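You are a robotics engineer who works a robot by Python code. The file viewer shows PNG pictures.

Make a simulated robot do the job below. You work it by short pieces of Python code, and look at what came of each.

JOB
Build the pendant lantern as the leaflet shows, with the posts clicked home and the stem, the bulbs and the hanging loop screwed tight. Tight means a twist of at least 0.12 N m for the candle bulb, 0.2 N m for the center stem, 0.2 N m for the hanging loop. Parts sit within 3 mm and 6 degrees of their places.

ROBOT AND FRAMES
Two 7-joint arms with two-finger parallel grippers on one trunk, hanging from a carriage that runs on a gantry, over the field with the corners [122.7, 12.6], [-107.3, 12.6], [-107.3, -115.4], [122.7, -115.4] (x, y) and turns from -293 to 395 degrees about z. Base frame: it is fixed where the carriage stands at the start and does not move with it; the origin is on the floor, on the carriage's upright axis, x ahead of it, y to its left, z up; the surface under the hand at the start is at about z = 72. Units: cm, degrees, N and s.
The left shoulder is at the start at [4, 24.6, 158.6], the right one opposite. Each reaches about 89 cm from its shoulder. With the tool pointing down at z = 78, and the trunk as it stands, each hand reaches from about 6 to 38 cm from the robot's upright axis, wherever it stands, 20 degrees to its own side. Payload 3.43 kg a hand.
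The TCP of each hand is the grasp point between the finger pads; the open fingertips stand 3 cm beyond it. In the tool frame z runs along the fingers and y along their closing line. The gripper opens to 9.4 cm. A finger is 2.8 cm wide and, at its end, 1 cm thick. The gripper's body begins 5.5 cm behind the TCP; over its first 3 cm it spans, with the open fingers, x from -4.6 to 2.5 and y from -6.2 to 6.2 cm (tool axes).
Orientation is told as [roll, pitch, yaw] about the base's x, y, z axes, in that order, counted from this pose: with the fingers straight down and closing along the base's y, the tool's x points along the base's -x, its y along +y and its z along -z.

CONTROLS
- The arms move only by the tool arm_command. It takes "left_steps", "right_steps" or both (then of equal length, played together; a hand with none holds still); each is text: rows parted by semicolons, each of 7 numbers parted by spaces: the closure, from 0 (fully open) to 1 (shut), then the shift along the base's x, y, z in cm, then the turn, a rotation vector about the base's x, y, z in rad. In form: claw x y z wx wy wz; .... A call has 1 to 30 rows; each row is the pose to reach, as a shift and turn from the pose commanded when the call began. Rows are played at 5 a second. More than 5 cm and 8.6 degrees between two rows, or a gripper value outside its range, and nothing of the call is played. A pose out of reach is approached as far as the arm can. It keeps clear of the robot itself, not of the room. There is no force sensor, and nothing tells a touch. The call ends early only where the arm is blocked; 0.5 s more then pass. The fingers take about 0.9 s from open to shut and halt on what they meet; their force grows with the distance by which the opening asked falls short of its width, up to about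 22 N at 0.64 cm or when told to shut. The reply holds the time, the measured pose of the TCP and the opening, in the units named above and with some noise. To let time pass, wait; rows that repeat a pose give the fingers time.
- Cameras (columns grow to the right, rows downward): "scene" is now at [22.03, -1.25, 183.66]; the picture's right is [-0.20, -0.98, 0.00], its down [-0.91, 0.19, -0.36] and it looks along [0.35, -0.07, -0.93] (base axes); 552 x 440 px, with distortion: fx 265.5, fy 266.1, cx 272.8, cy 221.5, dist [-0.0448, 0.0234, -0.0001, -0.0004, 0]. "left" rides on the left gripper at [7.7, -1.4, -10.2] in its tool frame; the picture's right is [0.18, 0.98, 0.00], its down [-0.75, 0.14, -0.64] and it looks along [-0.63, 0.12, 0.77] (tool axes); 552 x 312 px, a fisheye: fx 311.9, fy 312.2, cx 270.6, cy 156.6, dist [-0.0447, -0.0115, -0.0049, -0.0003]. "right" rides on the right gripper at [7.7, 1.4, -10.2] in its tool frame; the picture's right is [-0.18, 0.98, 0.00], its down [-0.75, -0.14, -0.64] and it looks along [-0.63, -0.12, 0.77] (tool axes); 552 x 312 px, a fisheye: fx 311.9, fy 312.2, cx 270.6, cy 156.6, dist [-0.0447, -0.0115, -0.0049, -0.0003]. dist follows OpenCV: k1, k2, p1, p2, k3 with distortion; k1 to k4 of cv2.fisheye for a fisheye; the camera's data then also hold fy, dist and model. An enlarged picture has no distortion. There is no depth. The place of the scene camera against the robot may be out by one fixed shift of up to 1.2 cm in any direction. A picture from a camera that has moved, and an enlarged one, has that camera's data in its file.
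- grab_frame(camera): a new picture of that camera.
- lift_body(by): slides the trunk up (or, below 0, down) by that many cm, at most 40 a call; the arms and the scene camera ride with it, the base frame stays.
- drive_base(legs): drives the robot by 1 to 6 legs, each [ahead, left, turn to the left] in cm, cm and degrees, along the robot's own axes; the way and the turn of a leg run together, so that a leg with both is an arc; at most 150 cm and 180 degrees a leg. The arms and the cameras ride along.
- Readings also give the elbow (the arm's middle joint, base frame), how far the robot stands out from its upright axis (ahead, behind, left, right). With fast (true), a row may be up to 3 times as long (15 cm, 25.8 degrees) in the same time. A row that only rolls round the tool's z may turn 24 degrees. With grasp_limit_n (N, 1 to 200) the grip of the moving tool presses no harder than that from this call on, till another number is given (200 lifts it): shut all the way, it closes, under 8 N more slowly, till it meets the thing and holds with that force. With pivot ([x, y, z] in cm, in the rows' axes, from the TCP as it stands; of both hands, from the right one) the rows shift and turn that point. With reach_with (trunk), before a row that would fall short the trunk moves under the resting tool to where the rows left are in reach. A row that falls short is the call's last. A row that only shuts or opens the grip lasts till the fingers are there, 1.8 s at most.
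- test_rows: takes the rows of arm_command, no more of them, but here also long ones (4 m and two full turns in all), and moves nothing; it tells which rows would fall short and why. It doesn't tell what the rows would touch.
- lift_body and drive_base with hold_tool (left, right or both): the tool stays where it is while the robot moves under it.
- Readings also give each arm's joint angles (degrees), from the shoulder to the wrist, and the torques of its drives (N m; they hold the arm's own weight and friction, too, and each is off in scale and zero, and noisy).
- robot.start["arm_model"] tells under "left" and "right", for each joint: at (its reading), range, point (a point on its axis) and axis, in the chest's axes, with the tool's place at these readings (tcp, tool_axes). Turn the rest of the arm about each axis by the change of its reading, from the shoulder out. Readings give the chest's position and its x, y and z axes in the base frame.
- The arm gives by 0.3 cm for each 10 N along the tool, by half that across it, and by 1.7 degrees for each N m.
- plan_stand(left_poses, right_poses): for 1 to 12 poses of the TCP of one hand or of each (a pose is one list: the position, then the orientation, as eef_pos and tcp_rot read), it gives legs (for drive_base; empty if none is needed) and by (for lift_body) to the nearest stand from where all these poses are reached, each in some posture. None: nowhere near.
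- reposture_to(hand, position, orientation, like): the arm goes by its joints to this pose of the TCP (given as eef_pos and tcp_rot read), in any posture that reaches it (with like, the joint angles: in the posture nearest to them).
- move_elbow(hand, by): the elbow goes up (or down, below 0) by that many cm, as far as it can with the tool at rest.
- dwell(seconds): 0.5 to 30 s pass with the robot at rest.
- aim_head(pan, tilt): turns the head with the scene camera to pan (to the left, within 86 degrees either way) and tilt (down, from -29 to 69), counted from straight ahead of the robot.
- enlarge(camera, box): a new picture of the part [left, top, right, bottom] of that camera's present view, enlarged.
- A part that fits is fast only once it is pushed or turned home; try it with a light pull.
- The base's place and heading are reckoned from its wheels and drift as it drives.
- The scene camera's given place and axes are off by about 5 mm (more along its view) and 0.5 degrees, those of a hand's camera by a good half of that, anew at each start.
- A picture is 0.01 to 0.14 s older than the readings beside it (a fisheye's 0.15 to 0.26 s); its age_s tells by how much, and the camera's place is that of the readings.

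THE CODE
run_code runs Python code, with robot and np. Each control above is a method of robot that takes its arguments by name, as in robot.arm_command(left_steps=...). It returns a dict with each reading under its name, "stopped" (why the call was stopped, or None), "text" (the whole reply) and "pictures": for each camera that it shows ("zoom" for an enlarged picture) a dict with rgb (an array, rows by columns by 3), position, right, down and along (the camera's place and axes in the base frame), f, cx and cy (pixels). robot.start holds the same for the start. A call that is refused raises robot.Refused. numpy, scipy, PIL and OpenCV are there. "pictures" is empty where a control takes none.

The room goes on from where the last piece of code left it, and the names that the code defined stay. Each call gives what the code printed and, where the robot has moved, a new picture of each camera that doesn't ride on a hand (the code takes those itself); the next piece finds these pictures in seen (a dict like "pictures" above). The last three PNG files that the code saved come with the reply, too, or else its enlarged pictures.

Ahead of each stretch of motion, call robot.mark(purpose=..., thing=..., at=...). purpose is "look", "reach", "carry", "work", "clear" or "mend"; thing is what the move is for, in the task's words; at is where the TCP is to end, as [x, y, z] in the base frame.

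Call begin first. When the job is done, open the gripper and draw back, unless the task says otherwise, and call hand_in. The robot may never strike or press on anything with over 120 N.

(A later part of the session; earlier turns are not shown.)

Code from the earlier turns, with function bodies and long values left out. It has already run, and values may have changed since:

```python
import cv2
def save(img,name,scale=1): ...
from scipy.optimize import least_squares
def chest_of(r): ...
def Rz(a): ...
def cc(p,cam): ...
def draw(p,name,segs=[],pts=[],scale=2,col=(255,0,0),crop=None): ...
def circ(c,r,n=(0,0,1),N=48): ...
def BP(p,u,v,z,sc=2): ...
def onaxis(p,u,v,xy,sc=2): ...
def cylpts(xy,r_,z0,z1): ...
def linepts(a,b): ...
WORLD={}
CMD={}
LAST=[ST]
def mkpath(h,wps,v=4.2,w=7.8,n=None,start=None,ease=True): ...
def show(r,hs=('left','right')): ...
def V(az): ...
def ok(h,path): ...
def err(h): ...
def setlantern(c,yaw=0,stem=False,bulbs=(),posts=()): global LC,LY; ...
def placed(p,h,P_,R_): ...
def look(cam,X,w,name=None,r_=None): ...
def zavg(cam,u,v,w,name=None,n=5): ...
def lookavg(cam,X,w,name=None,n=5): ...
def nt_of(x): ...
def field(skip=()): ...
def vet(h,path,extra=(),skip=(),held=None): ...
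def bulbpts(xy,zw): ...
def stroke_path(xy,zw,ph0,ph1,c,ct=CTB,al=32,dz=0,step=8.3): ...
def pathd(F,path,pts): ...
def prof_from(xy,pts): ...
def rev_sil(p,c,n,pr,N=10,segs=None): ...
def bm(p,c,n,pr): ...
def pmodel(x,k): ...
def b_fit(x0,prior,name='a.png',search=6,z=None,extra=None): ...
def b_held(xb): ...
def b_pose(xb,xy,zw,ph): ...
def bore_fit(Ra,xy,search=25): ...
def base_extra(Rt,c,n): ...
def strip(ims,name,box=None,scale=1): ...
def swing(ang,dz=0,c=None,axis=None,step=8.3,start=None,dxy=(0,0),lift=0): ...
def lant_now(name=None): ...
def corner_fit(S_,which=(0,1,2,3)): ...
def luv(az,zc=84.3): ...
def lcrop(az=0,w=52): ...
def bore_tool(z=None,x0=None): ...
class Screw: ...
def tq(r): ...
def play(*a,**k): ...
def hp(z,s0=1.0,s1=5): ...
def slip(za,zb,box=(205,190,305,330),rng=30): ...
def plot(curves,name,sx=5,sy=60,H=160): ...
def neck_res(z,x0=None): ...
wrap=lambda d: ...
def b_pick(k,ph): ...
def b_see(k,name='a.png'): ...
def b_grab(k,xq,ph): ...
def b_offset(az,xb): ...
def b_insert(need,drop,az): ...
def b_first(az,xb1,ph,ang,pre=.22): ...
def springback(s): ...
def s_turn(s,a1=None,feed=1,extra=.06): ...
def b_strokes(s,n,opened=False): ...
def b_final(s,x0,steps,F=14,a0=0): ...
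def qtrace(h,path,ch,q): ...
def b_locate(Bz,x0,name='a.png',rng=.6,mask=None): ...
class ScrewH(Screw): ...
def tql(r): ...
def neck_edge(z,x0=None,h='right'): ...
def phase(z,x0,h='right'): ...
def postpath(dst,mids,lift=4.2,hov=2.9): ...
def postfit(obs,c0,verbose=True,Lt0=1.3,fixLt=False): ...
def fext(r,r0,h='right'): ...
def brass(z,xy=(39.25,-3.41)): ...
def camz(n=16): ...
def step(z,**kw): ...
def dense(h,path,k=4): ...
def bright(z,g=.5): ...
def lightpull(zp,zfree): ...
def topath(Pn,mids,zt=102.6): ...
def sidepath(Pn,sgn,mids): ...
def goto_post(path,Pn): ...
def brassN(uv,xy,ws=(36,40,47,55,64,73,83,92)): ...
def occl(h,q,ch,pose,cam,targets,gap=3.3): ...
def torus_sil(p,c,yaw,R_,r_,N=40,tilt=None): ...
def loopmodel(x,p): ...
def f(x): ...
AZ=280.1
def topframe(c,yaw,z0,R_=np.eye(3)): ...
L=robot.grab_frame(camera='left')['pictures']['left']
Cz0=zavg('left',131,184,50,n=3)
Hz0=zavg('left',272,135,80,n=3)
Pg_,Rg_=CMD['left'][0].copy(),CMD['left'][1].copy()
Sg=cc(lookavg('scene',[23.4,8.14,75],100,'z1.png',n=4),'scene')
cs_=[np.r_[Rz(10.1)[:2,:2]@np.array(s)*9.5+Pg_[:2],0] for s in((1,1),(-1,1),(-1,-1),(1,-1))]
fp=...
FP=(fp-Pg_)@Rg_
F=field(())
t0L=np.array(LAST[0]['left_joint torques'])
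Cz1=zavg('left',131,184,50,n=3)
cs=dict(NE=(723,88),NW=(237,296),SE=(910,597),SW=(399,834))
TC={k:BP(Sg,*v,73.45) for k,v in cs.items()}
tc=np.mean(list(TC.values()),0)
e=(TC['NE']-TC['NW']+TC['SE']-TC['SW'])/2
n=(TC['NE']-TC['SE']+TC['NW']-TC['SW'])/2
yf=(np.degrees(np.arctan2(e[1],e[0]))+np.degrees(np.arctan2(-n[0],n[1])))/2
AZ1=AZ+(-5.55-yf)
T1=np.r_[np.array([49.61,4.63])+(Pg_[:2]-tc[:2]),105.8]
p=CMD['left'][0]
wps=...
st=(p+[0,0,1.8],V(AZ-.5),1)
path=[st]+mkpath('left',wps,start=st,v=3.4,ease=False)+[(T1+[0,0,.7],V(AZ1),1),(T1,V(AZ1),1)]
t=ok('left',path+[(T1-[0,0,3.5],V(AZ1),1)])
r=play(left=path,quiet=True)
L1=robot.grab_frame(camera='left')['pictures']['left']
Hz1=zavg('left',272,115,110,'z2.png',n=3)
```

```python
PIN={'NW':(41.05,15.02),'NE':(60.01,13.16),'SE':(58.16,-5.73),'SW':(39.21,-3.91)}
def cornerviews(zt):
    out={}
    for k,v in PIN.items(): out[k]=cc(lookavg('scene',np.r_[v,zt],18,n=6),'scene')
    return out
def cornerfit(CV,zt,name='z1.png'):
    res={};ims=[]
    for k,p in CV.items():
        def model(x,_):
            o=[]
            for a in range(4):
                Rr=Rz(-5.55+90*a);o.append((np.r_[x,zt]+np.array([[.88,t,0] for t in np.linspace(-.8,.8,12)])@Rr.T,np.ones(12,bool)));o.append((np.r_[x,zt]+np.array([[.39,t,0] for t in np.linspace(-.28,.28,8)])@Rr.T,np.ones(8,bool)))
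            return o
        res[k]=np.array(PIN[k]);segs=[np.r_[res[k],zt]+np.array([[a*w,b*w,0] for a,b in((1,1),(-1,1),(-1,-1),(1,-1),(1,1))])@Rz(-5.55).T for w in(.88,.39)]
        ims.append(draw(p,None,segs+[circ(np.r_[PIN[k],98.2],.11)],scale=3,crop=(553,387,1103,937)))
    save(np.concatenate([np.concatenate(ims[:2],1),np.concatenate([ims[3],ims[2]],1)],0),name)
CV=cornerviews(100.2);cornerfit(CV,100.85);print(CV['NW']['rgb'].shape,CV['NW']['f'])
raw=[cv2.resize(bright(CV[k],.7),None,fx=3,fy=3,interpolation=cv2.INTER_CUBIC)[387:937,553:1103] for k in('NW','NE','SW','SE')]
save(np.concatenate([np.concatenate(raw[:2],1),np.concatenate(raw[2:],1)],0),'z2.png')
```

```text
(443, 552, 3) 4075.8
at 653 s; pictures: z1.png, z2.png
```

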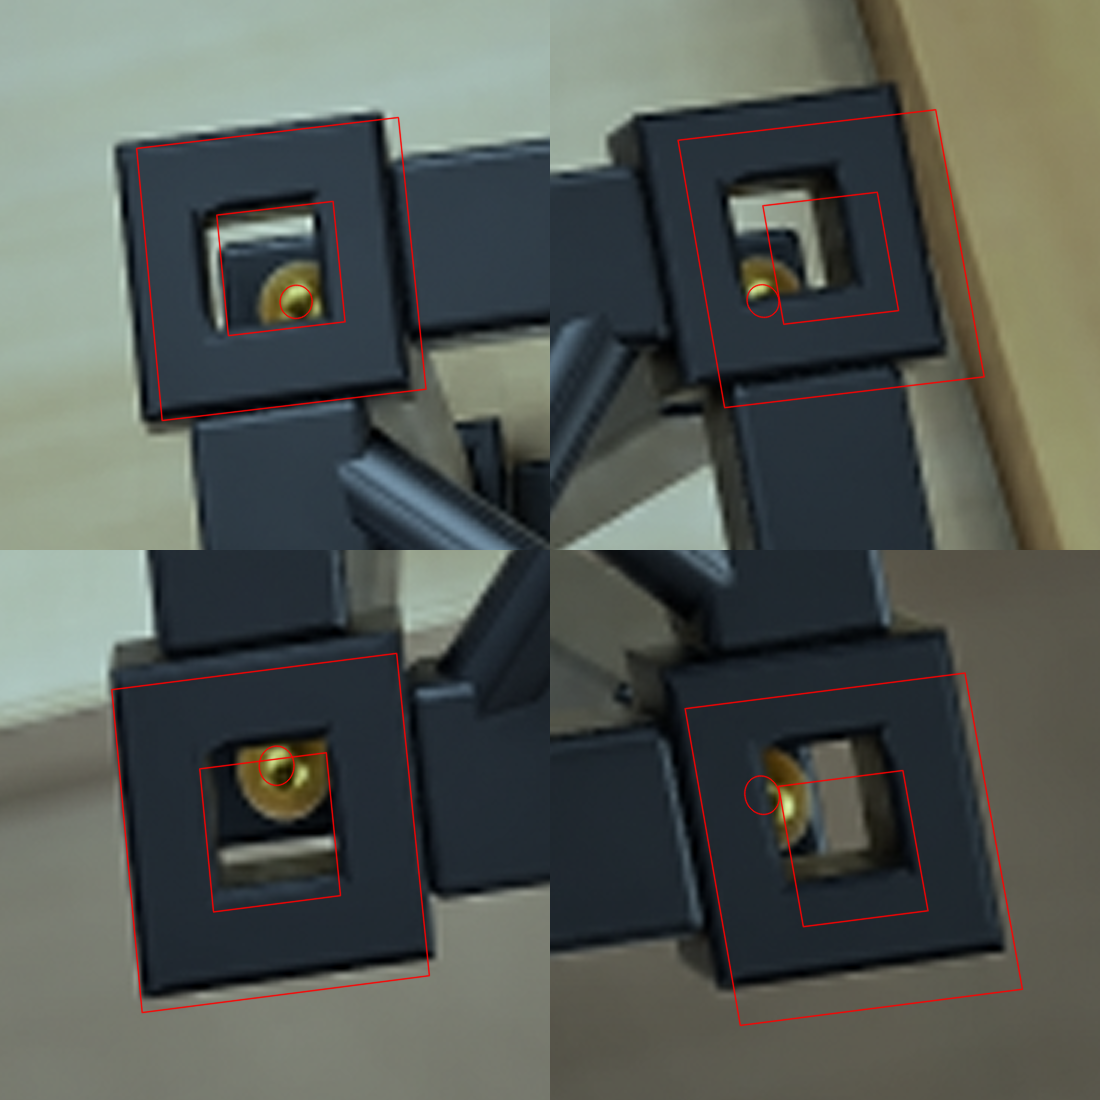

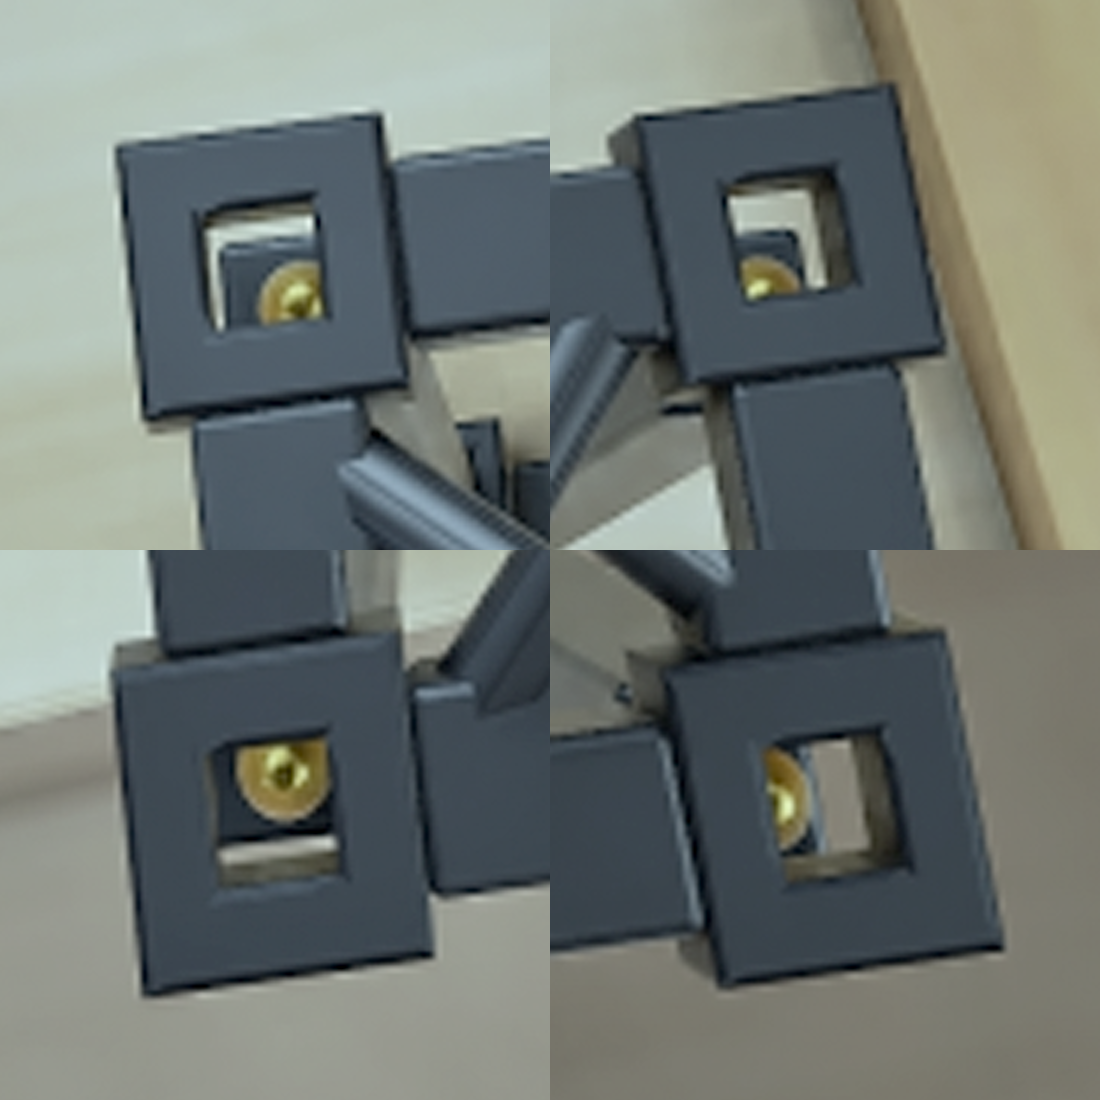

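```python
def cornersolve(CV,hole,pin,zt0):
    B3=lambda p,uv,z:BP(p,uv[0]+553,uv[1]+387,z,3)[:2]
    def f(x,ret=False):
        r=[]
        for k in hole:
            P_=B3(CV[k],pin[k],98.2);d=B3(CV[k],hole[k],zt0+x[3])-P_;a=P_-np.array([49.61,4.63]);r.append(d-(x[:2]+np.radians(x[2])*np.array([-a[1],a[0]])))
        return np.r_[np.ravel(r),x[3]*.03]
    s=least_squares(f,[0,0,0,0]);print('dx dy yaw dz',s.x.round(3),'res',s.fun.round(2));return s.x
x=cornersolve(CV,dict(NW=(262.5,266.3),NE=(240,235.3),SW=(272.8,265.8),SE=(284,259.8)),dict(NW=(300,301),NE=(218,296),SW=(284,225),SE=(222,250)),100.85)
HZ=placed(Hz1,'left',CMD['left'][0],CMD['left'][1])
pts=np.array([BP(HZ,*uv,105.2) for uv in((252,750),(815,770),(540,524),(540,987),(305,622),(770,640),(315,897),(740,912))]);s=least_squares(lambda x:np.linalg.norm(pts[:,:2]-x[:2],axis=1)-x[2],[49.6,4.8,1.2]);print('hub',s.x.round(2))
for z in(101.0,101.2,101.4):
    pts=np.array([BP(HZ,*uv,z) for uv in((389,360),(663,360),(525,237),(410,285),(625,272))]);s=least_squares(lambda x:np.linalg.norm(pts[:,:2]-x[:2],axis=1)-x[2],[49.6,4.8,.7]);print('rod top',z,s.x.round(2))
zNE=look('left',[60.05,13.4,74.4],40,'z1.png');zNW=look('left',[41.05,15.2,74.4],40,'z2.png')
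```

```text
dx dy yaw dz [-0.09  0.14  0.4  -0.53] res [ 0.    0.01 -0.01  0.    0.01  0.    0.01 -0.01 -0.02]
hub [49.68  4.67  1.26]
rod top 101.0 [49.71  4.92  0.77]
rod top 101.2 [49.72  4.81  0.76]
rod top 101.4 [49.72  4.7   0.75]
at 653 s; pictures: z1.png, z2.png
```

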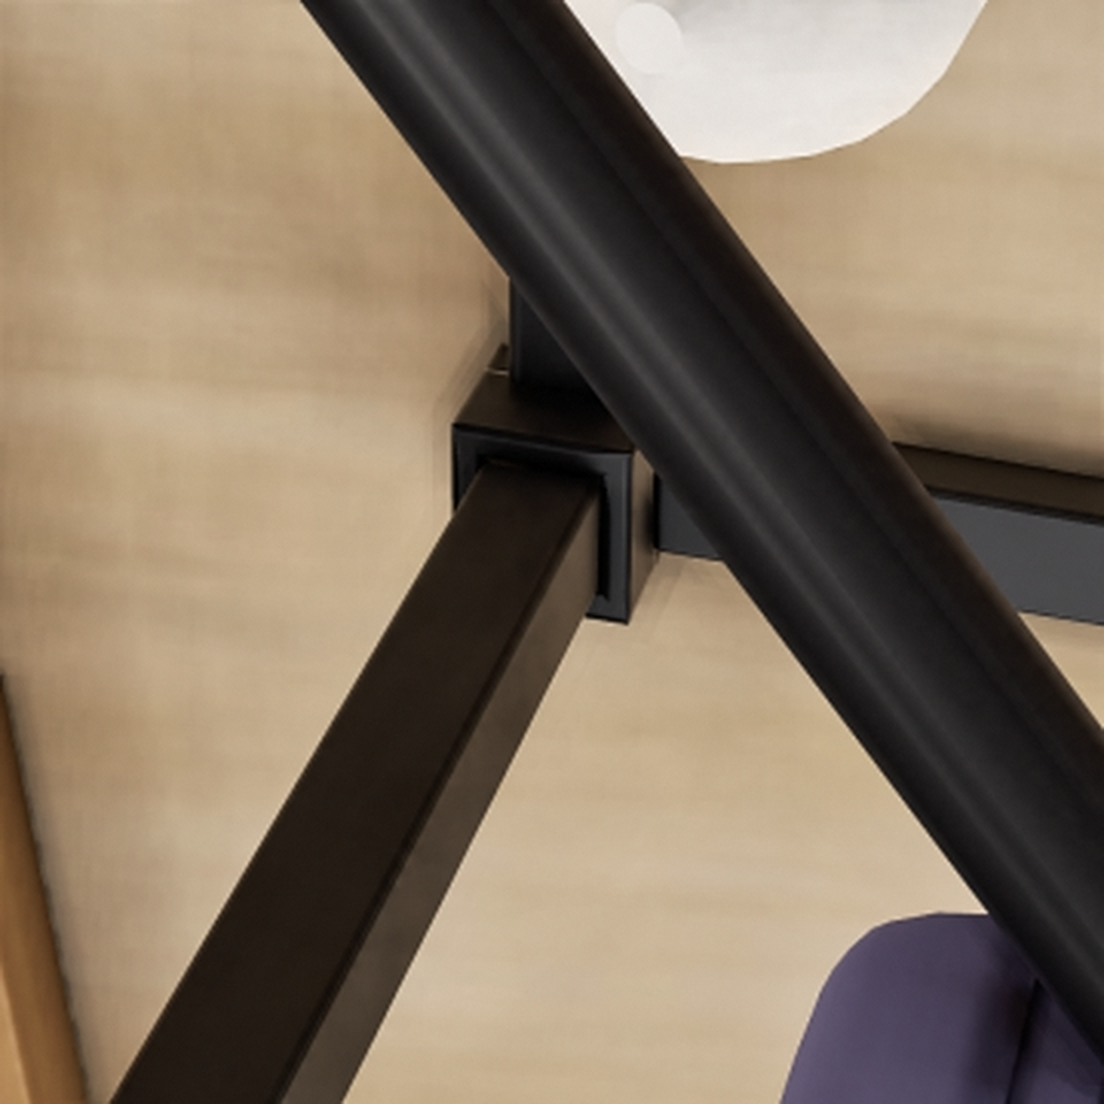

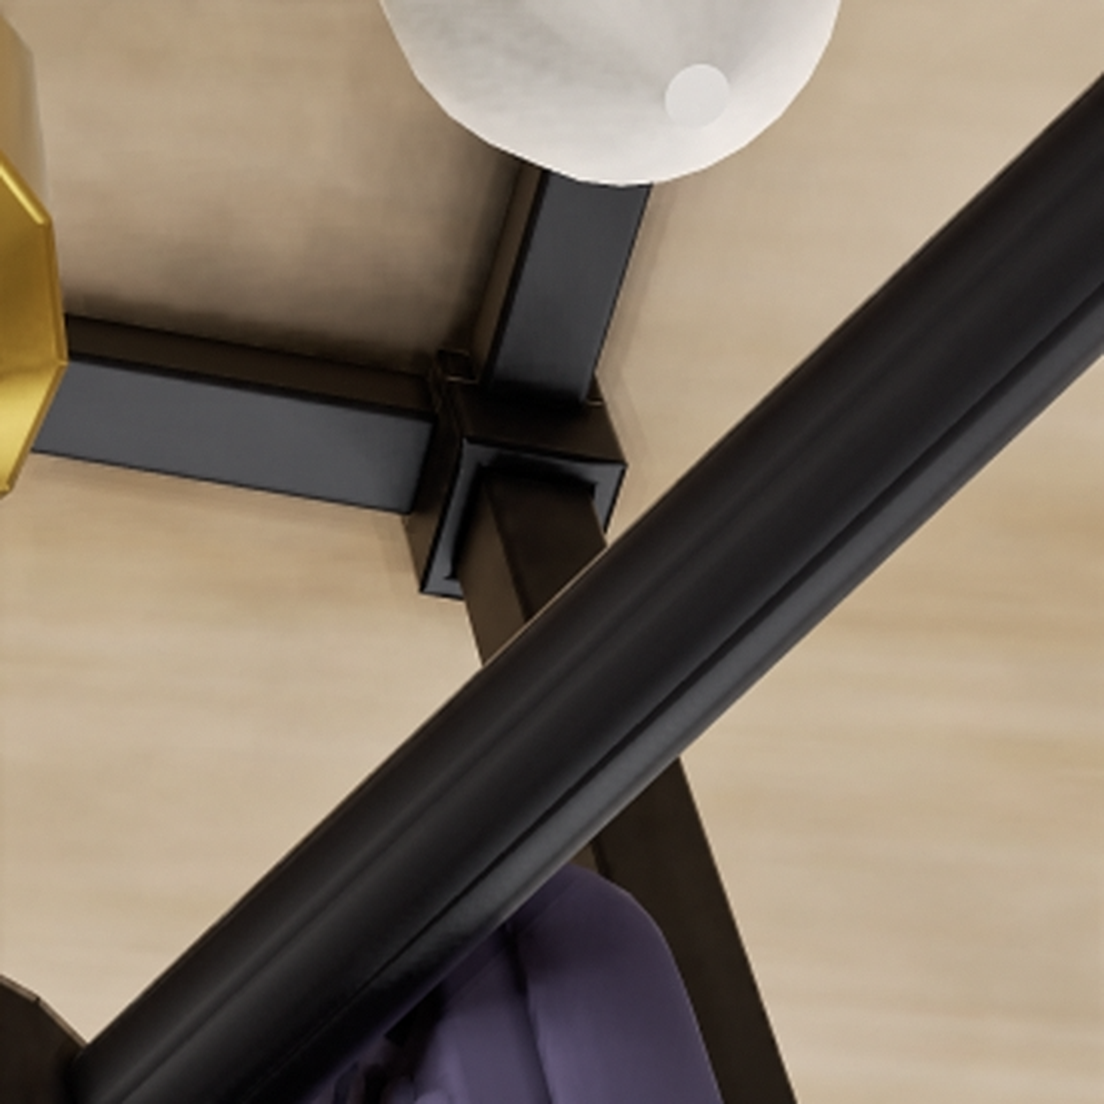

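```python
p,R,c=CMD['left'];q0=p+[.09,-.14,0];RL=Rz(-.4)@R
r=play(left=[(q0-[0,0,.05],RL,1)],quiet=True);print(tql(r));t0L=np.array(r['left_joint torques'])
def mosaic(CV,name='z2.png'):
    raw=[cv2.resize(bright(CV[k],.7),None,fx=3,fy=3,interpolation=cv2.INTER_CUBIC)[387:937,553:1103] for k in('NW','NE','SW','SE')]
    save(np.concatenate([np.concatenate(raw[:2],1),np.concatenate(raw[2:],1)],0),name)
CV=cornerviews(100.2);mosaic(CV)
```

```text
([6.88, -7.92, -1.31, 8.55, 0.12, 0.04, 0.11], [-0.09, 0.2, -0.06], 3.74, [-3, 0, -51, 93, -57, -93, 101])
at 653 s; pictures: scene, z2.png
```

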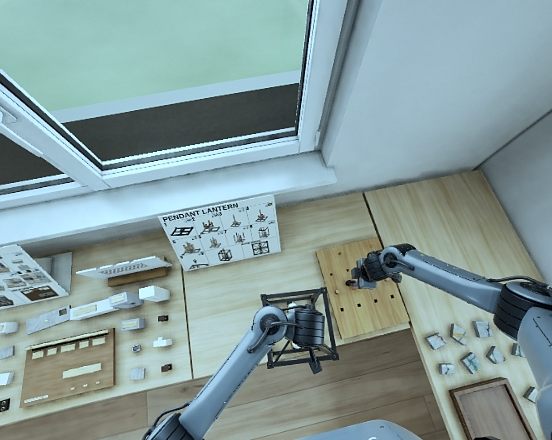

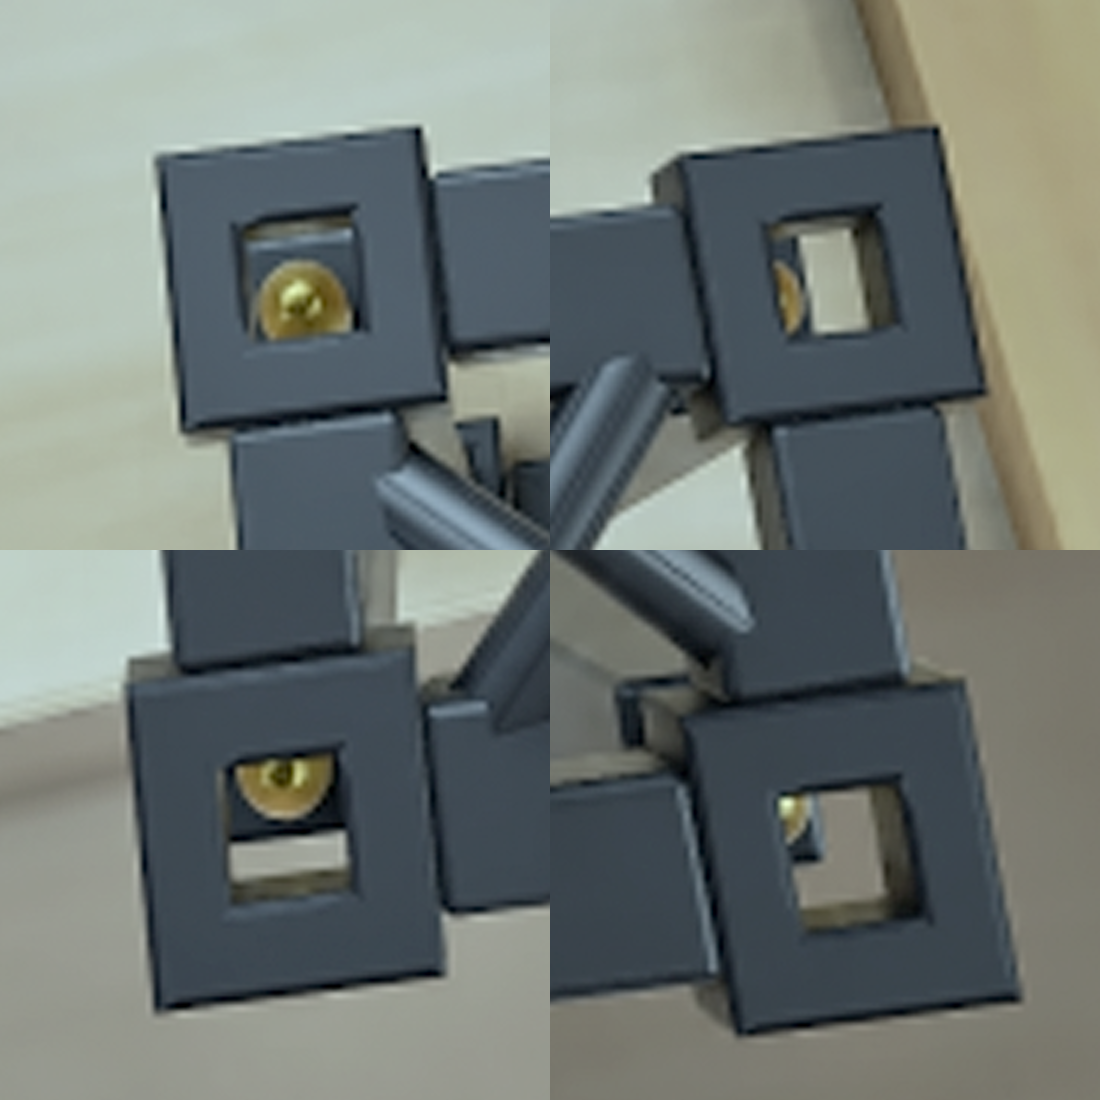

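```python
m=lambda l,ox=0,oy=0:tuple(np.mean(l,0)-[ox,oy])
hole=dict(NW=m([(155,157),(420,124),(448,399),(182,432)]),NE=m([(679,158),(938,125),(988,395),(729,428)],550),SW=m([(126,688),(414,651),(446,973),(156,1012)],0,550),SE=m([(685,718),(965,680),(1022,998),(738,1038)],550,550))
x=cornersolve(CV,hole,dict(NW=(300,303),NE=(218,298),SW=(283,225),SE=(222,251)),100.3)
Hz2=zavg('left',272,115,110,'z2.png',n=3);HZ=placed(Hz2,'left',CMD['left'][0],CMD['left'][1]);strip([Hz1,Hz2],'z2.png',(150,80,400,280),2)
```

```text
dx dy yaw dz [ 0.06 -0.06 -0.16 -0.02] res [ 0.    0.01 -0.02 -0.    0.01  0.    0.01 -0.01 -0.  ]
at 653 s; pictures: z2.png
```

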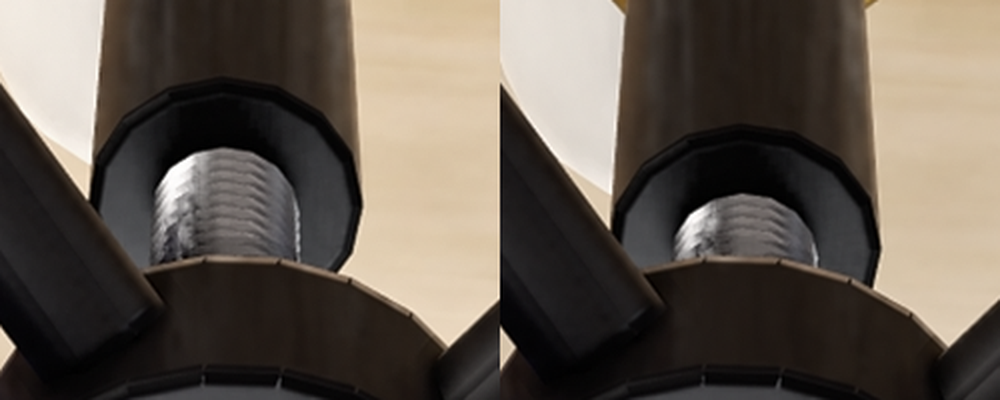

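```python
q0=q0+[-.04,.04,0];RL=Rz(.1)@RL
r=play(left=[(q0-[0,0,z],RL,1) for z in(.3,.6,.85)],quiet=True);print(tql(r),fext(r,t0L,'left').round(1))
CV=cornerviews(100.2);mosaic(CV);Hz3=zavg('left',272,115,110,'z1.png',n=2)
```

```text
([8.48, -7.57, -0.93, 8.32, 0.08, 0.14, 0.14], [-0.04, 0.03, -0.06], 3.74, [-1, 1, -52, 92, -56, -91, 102]) [-1.3 -1.2  5.4 -1.6  0.5  0. ]
at 654 s; pictures: scene, z2.png, z1.png
```

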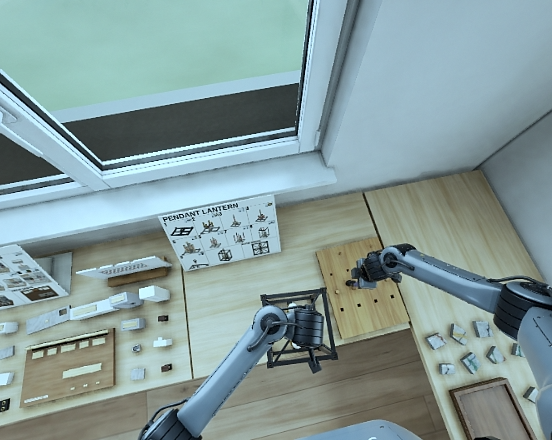

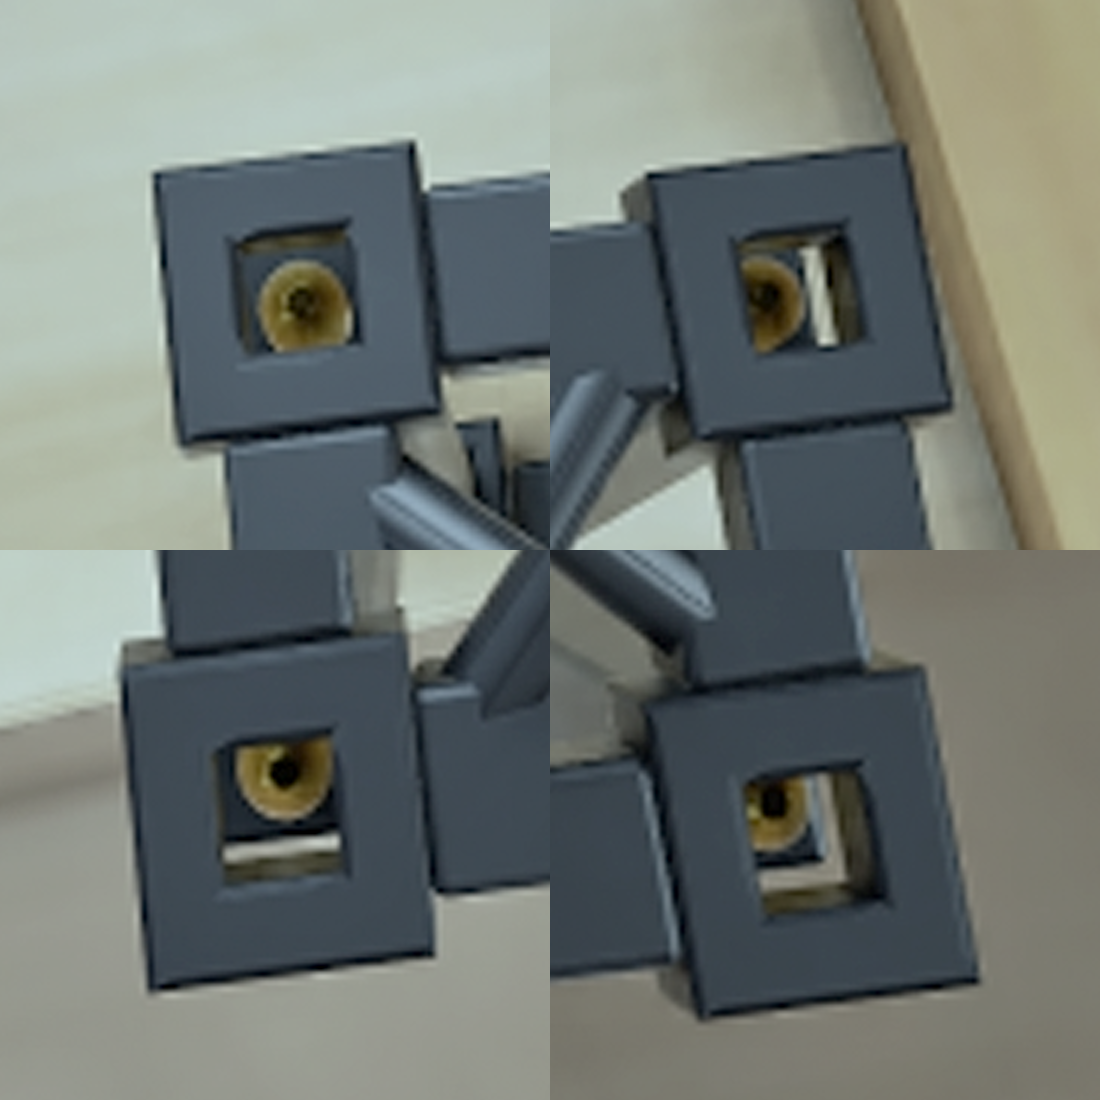

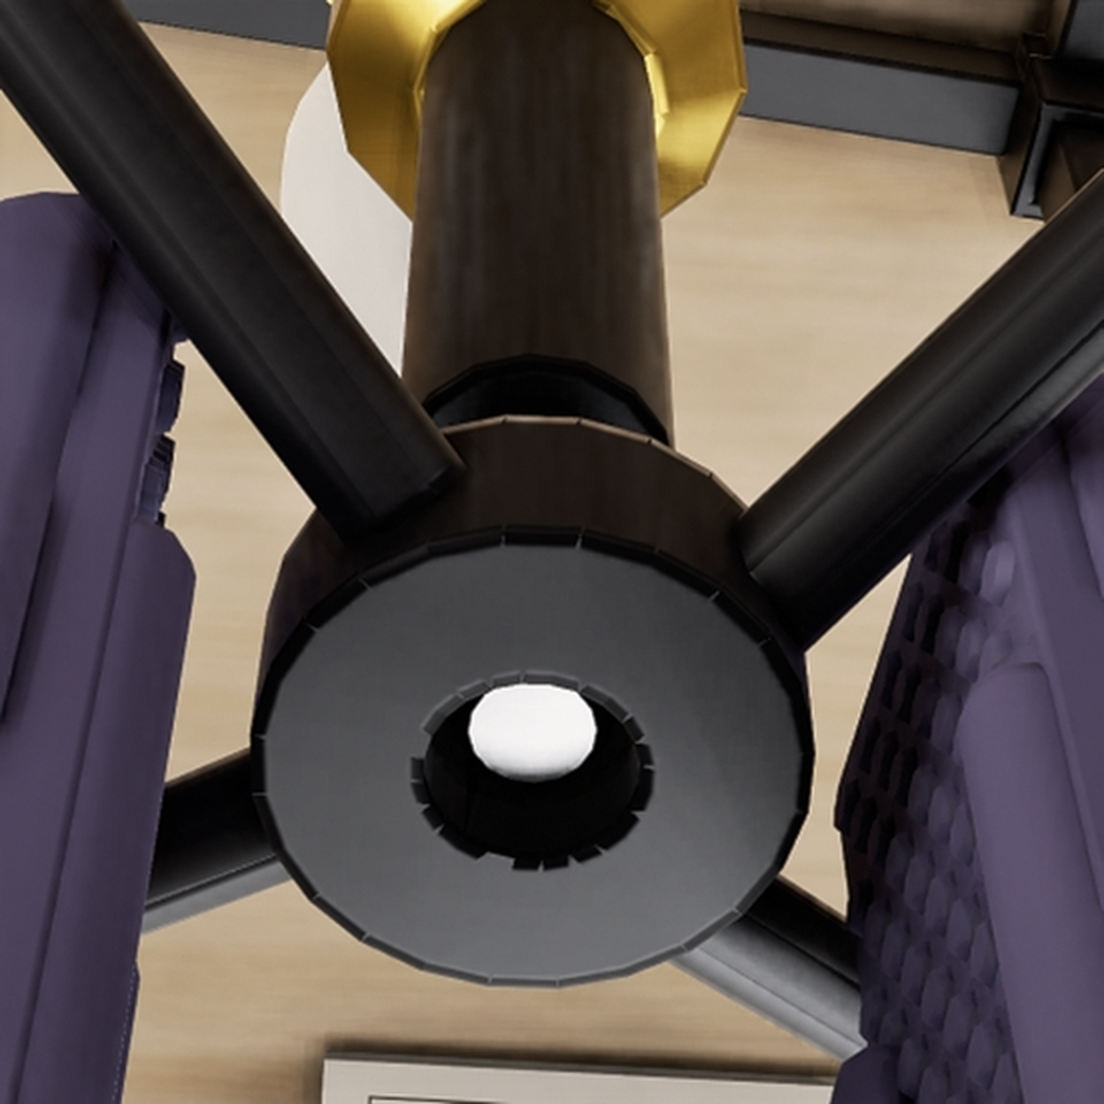

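```python
t0L=np.array(r['left_joint torques'])
r=play(left=[(q0-[0,0,z],RL,1) for z in(1.2,1.5,1.8)],quiet=True);print(tql(r),fext(r,t0L,'left').round(1))
assert err('left')[2]<.15
robot.mark(purpose='work',thing='top frame',at=(q0-[0,0,2.8]).tolist())
r=play(left=[(q0-[0,0,z],RL,1) for z in(2.2,2.55,2.8)],quiet=True);print(tql(r),fext(r,t0L,'left').round(1))
CV=cornerviews(98.2);mosaic(CV);Hz4=zavg('left',272,135,110,'z1.png',n=2);Cz2=zavg('left',131,174,50,'z3.png',n=3)
```

```text
([6.75, -7.5, -0.98, 8.06, -0.31, 0.14, -0.02], [-0.21, -0.02, 0.02], 3.74, [0, 2, -55, 91, -55, -88, 103]) [ 2.9  0.9 -5.7  2.1 -0.3  0.2]
([4.64, -5.79, -0.69, 4.99, -0.33, 0.24, -0.21], [-0.05, 0.06, 0.41], 3.74, [2, 2, -56, 90, -54, -87, 103]) [ 1.2 -1.9 -0.9  4.9 -1.3  0.4]
at 656 s; pictures: scene, z2.png, z1.png, z3.png
```

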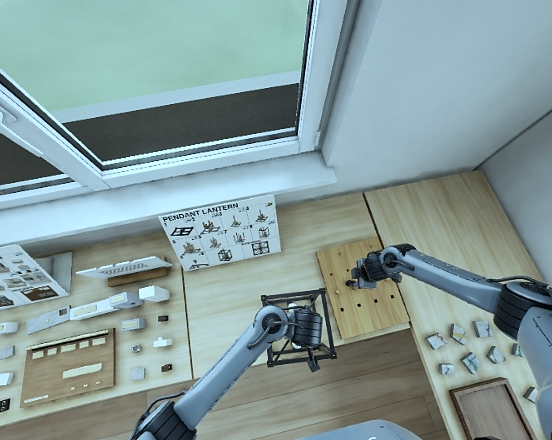

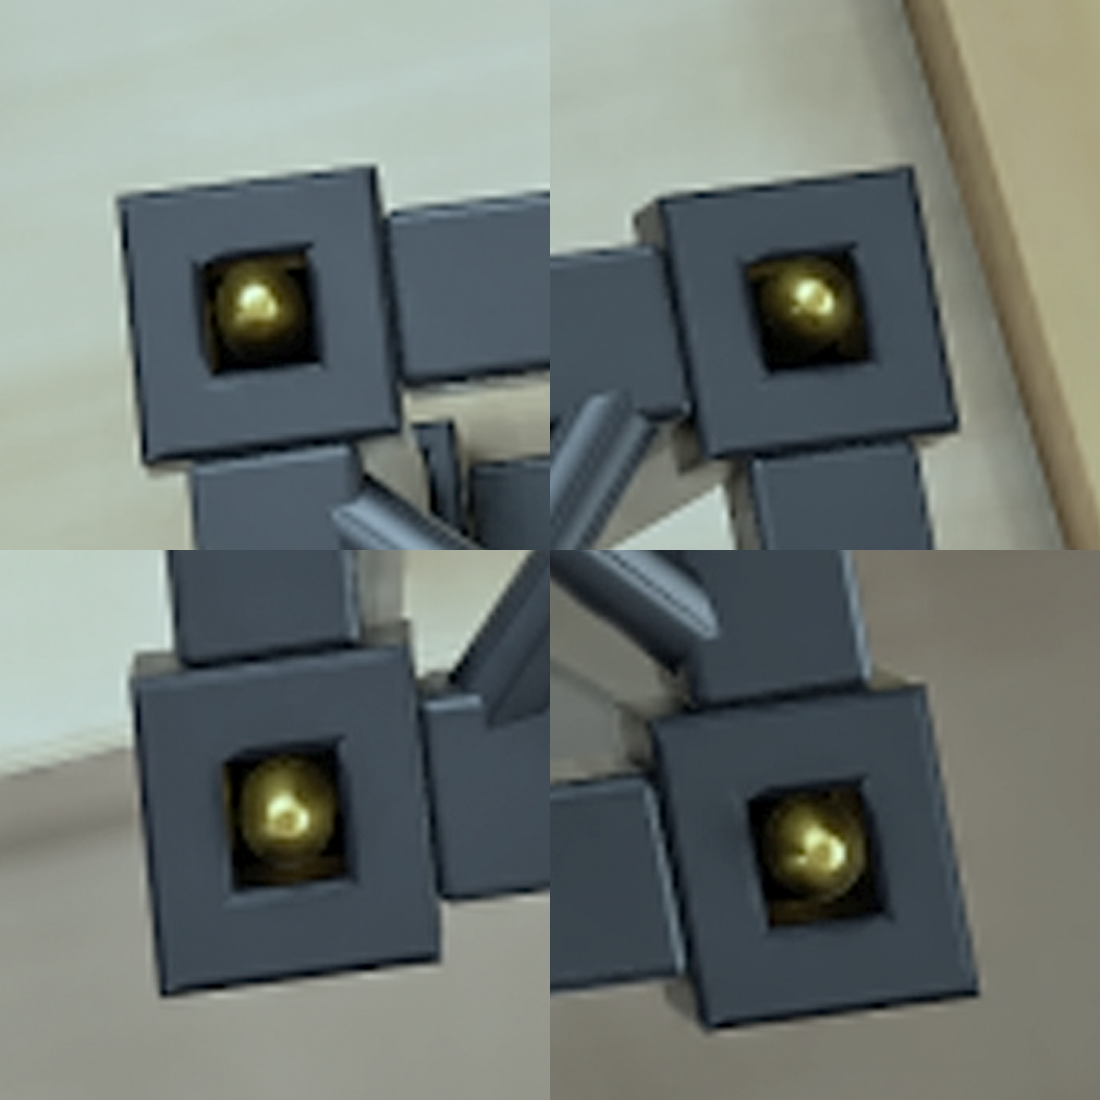

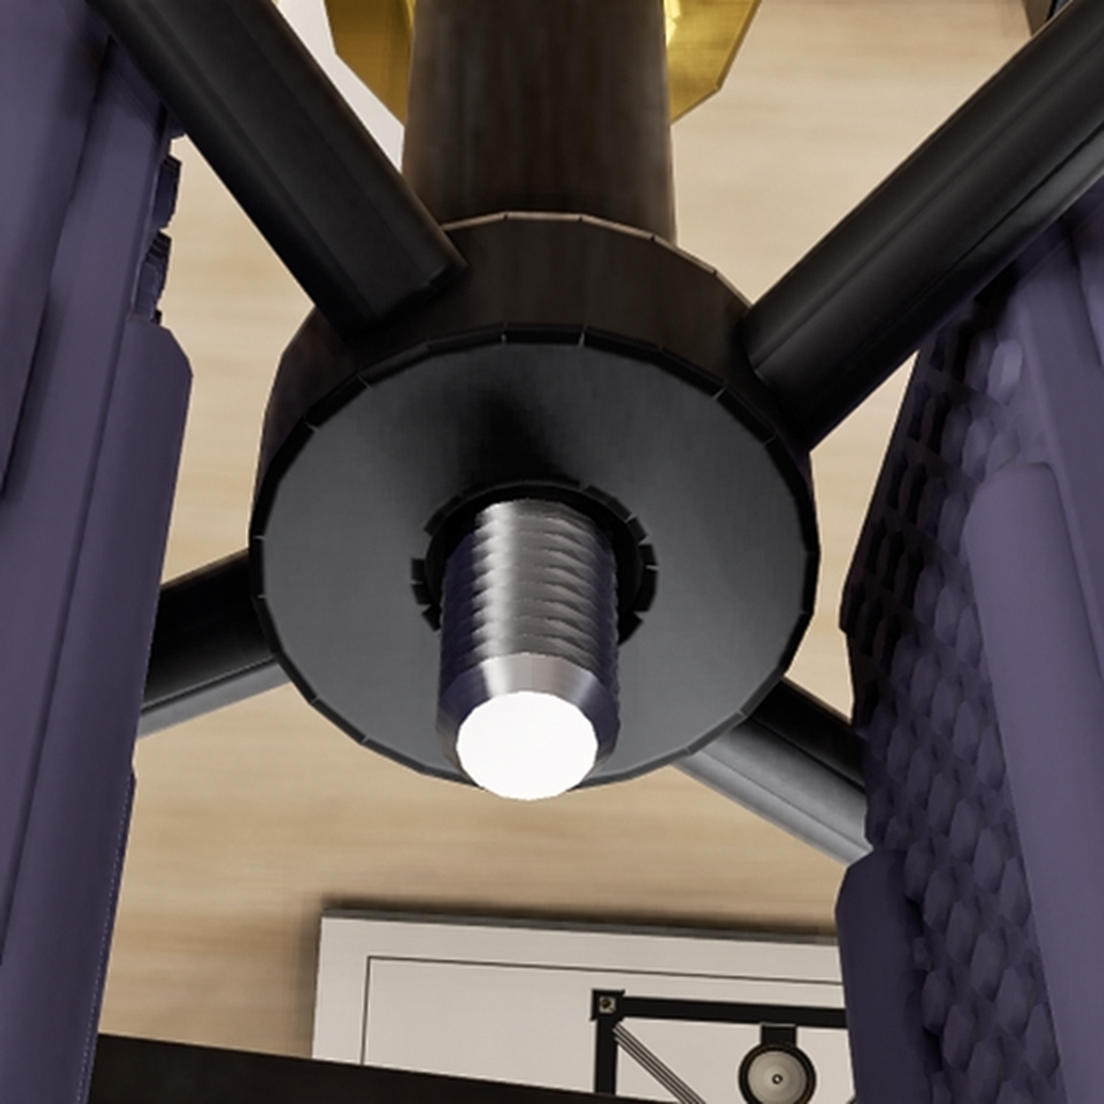

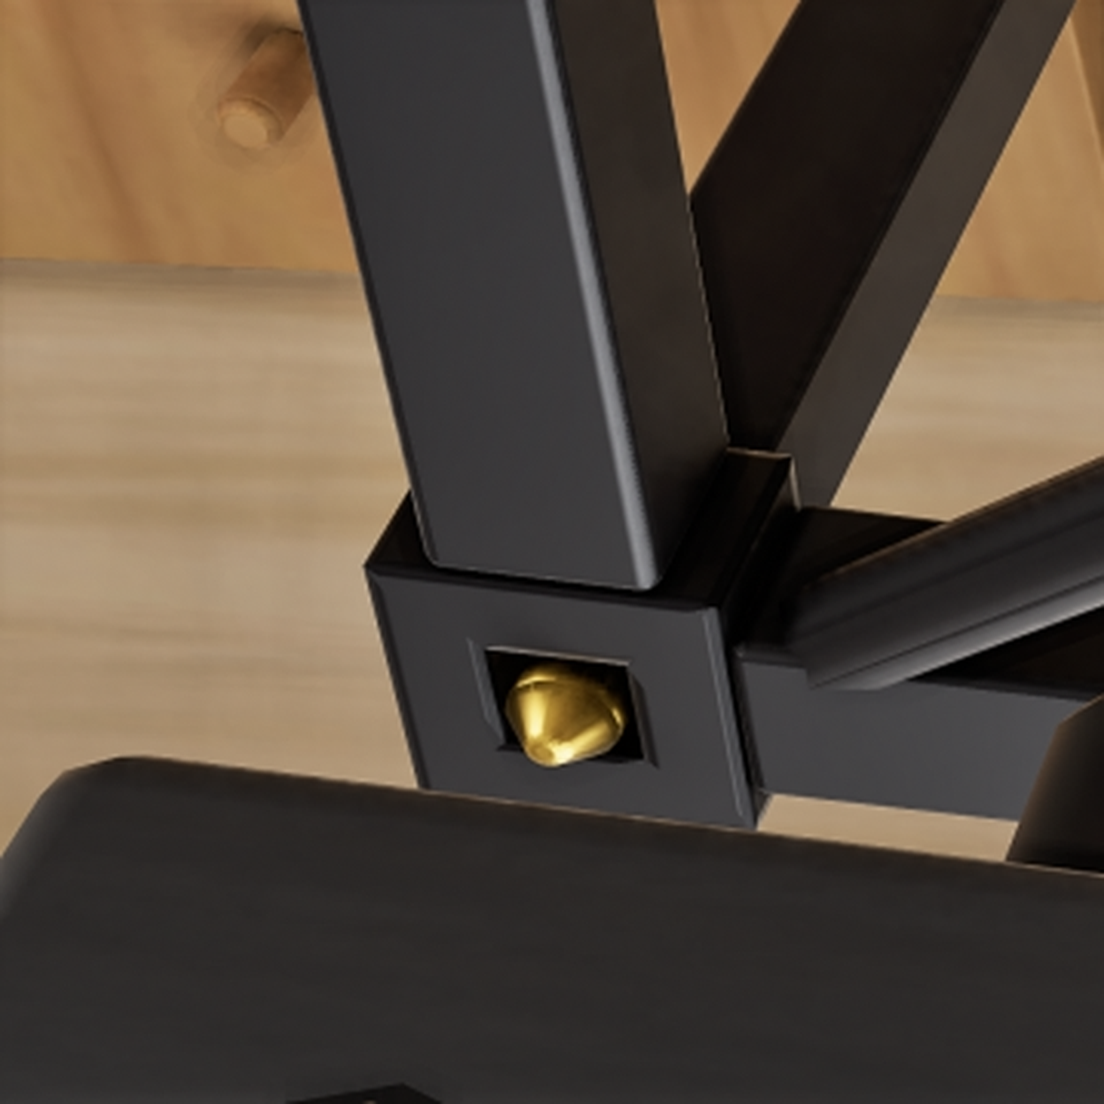

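```python
pz=CMD['left'][0]+[0,0,.41];CZ=placed(Cz2,'left',pz,CMD['left'][1]);HZ=placed(Hz4,'left',pz,CMD['left'][1])
for zt in(98.3,98.6):
    a=BP(CZ,724,612,zt);b=BP(CZ,365,567,zt);h=BP(CZ,562,703,zt);print(zt,'side',np.linalg.norm(a-b).round(2),'underside',onaxis(CZ,791,457,a[:2]).round(2),'pin tip',onaxis(CZ,548,752,h[:2]).round(2))
h=BP(HZ,534,565,102.8);print('hub',h,'thread tip',onaxis(HZ,527,745,h[:2]),'chamfer',onaxis(HZ,528,655,h[:2]+.4*CMD['left'][1][:2,0]),'hub underside',onaxis(HZ,545,211,h[:2]+1.26*CMD['left'][1][:2,0]))
a=robot.grab_frame(camera='right')['pictures']['right'];save(a['rgb'],'r.png',2)
L1=robot.grab_frame(camera='left')['pictures']['left'];save(L1['rgb'],'l.png',2)
```

```text
98.3 side 1.8 underside [58.93 12.3  97.12] pin tip [59.86 13.1  98.63]
98.6 side 1.76 underside [58.76 12.   97.44] pin tip [59.67 12.78 98.93]
hub [ 49.73   4.56 102.8 ] thread tip [ 49.76   4.56 104.06] chamfer [ 49.78   4.17 103.96] hub underside [ 49.77   3.32 101.85]
at 656 s; pictures: r.png, l.png
```

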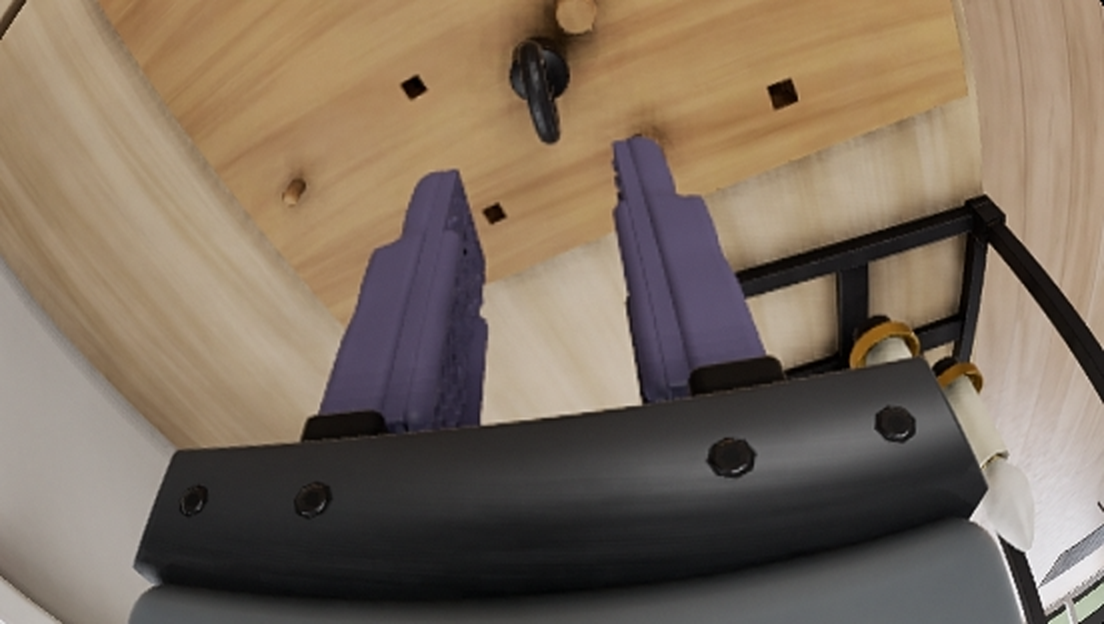

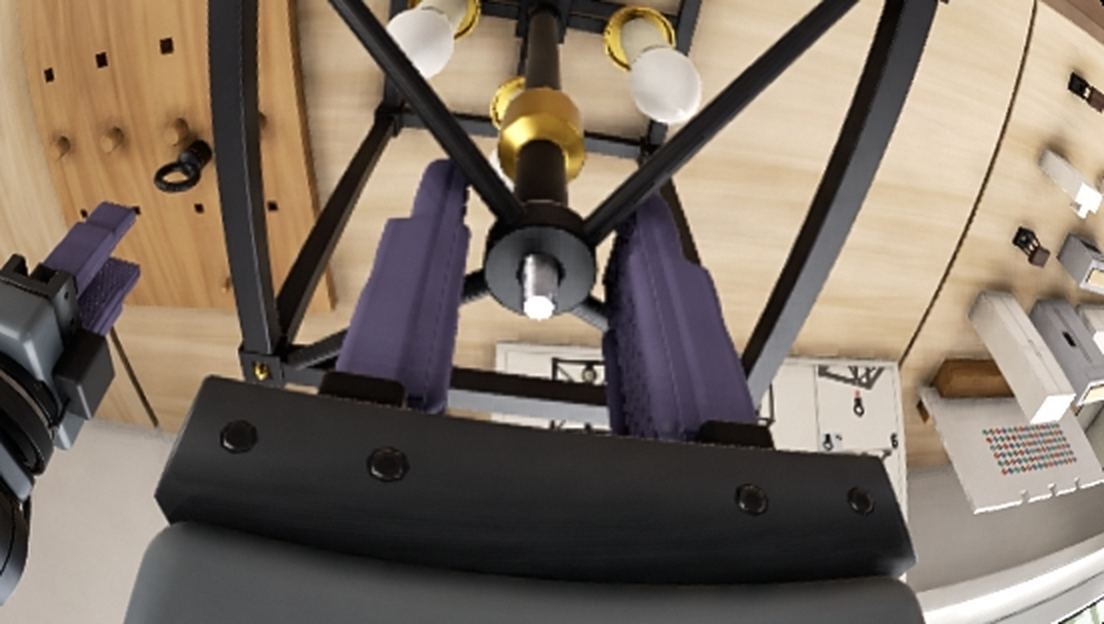

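```python
zl4=zavg('right',270,45,75,n=3);P4_=placed(zl4,'right',CMD['right'][0],CMD['right'][1])
c=np.array([76.05,15.85,77.62]);a,b,t=torus_sil(P4_,c,-14,1.62,.38)
draw(dict(P4_,rgb=bright(zl4,.6)),'z1.png',[a,b,circ([c[0],c[1],73.8],1.1),circ([c[0],c[1],75.7],1.1)],scale=2)
save(bright(zl4,.6),'z2.png',2)
```

```text
at 656 s; pictures: z1.png, z2.png
```

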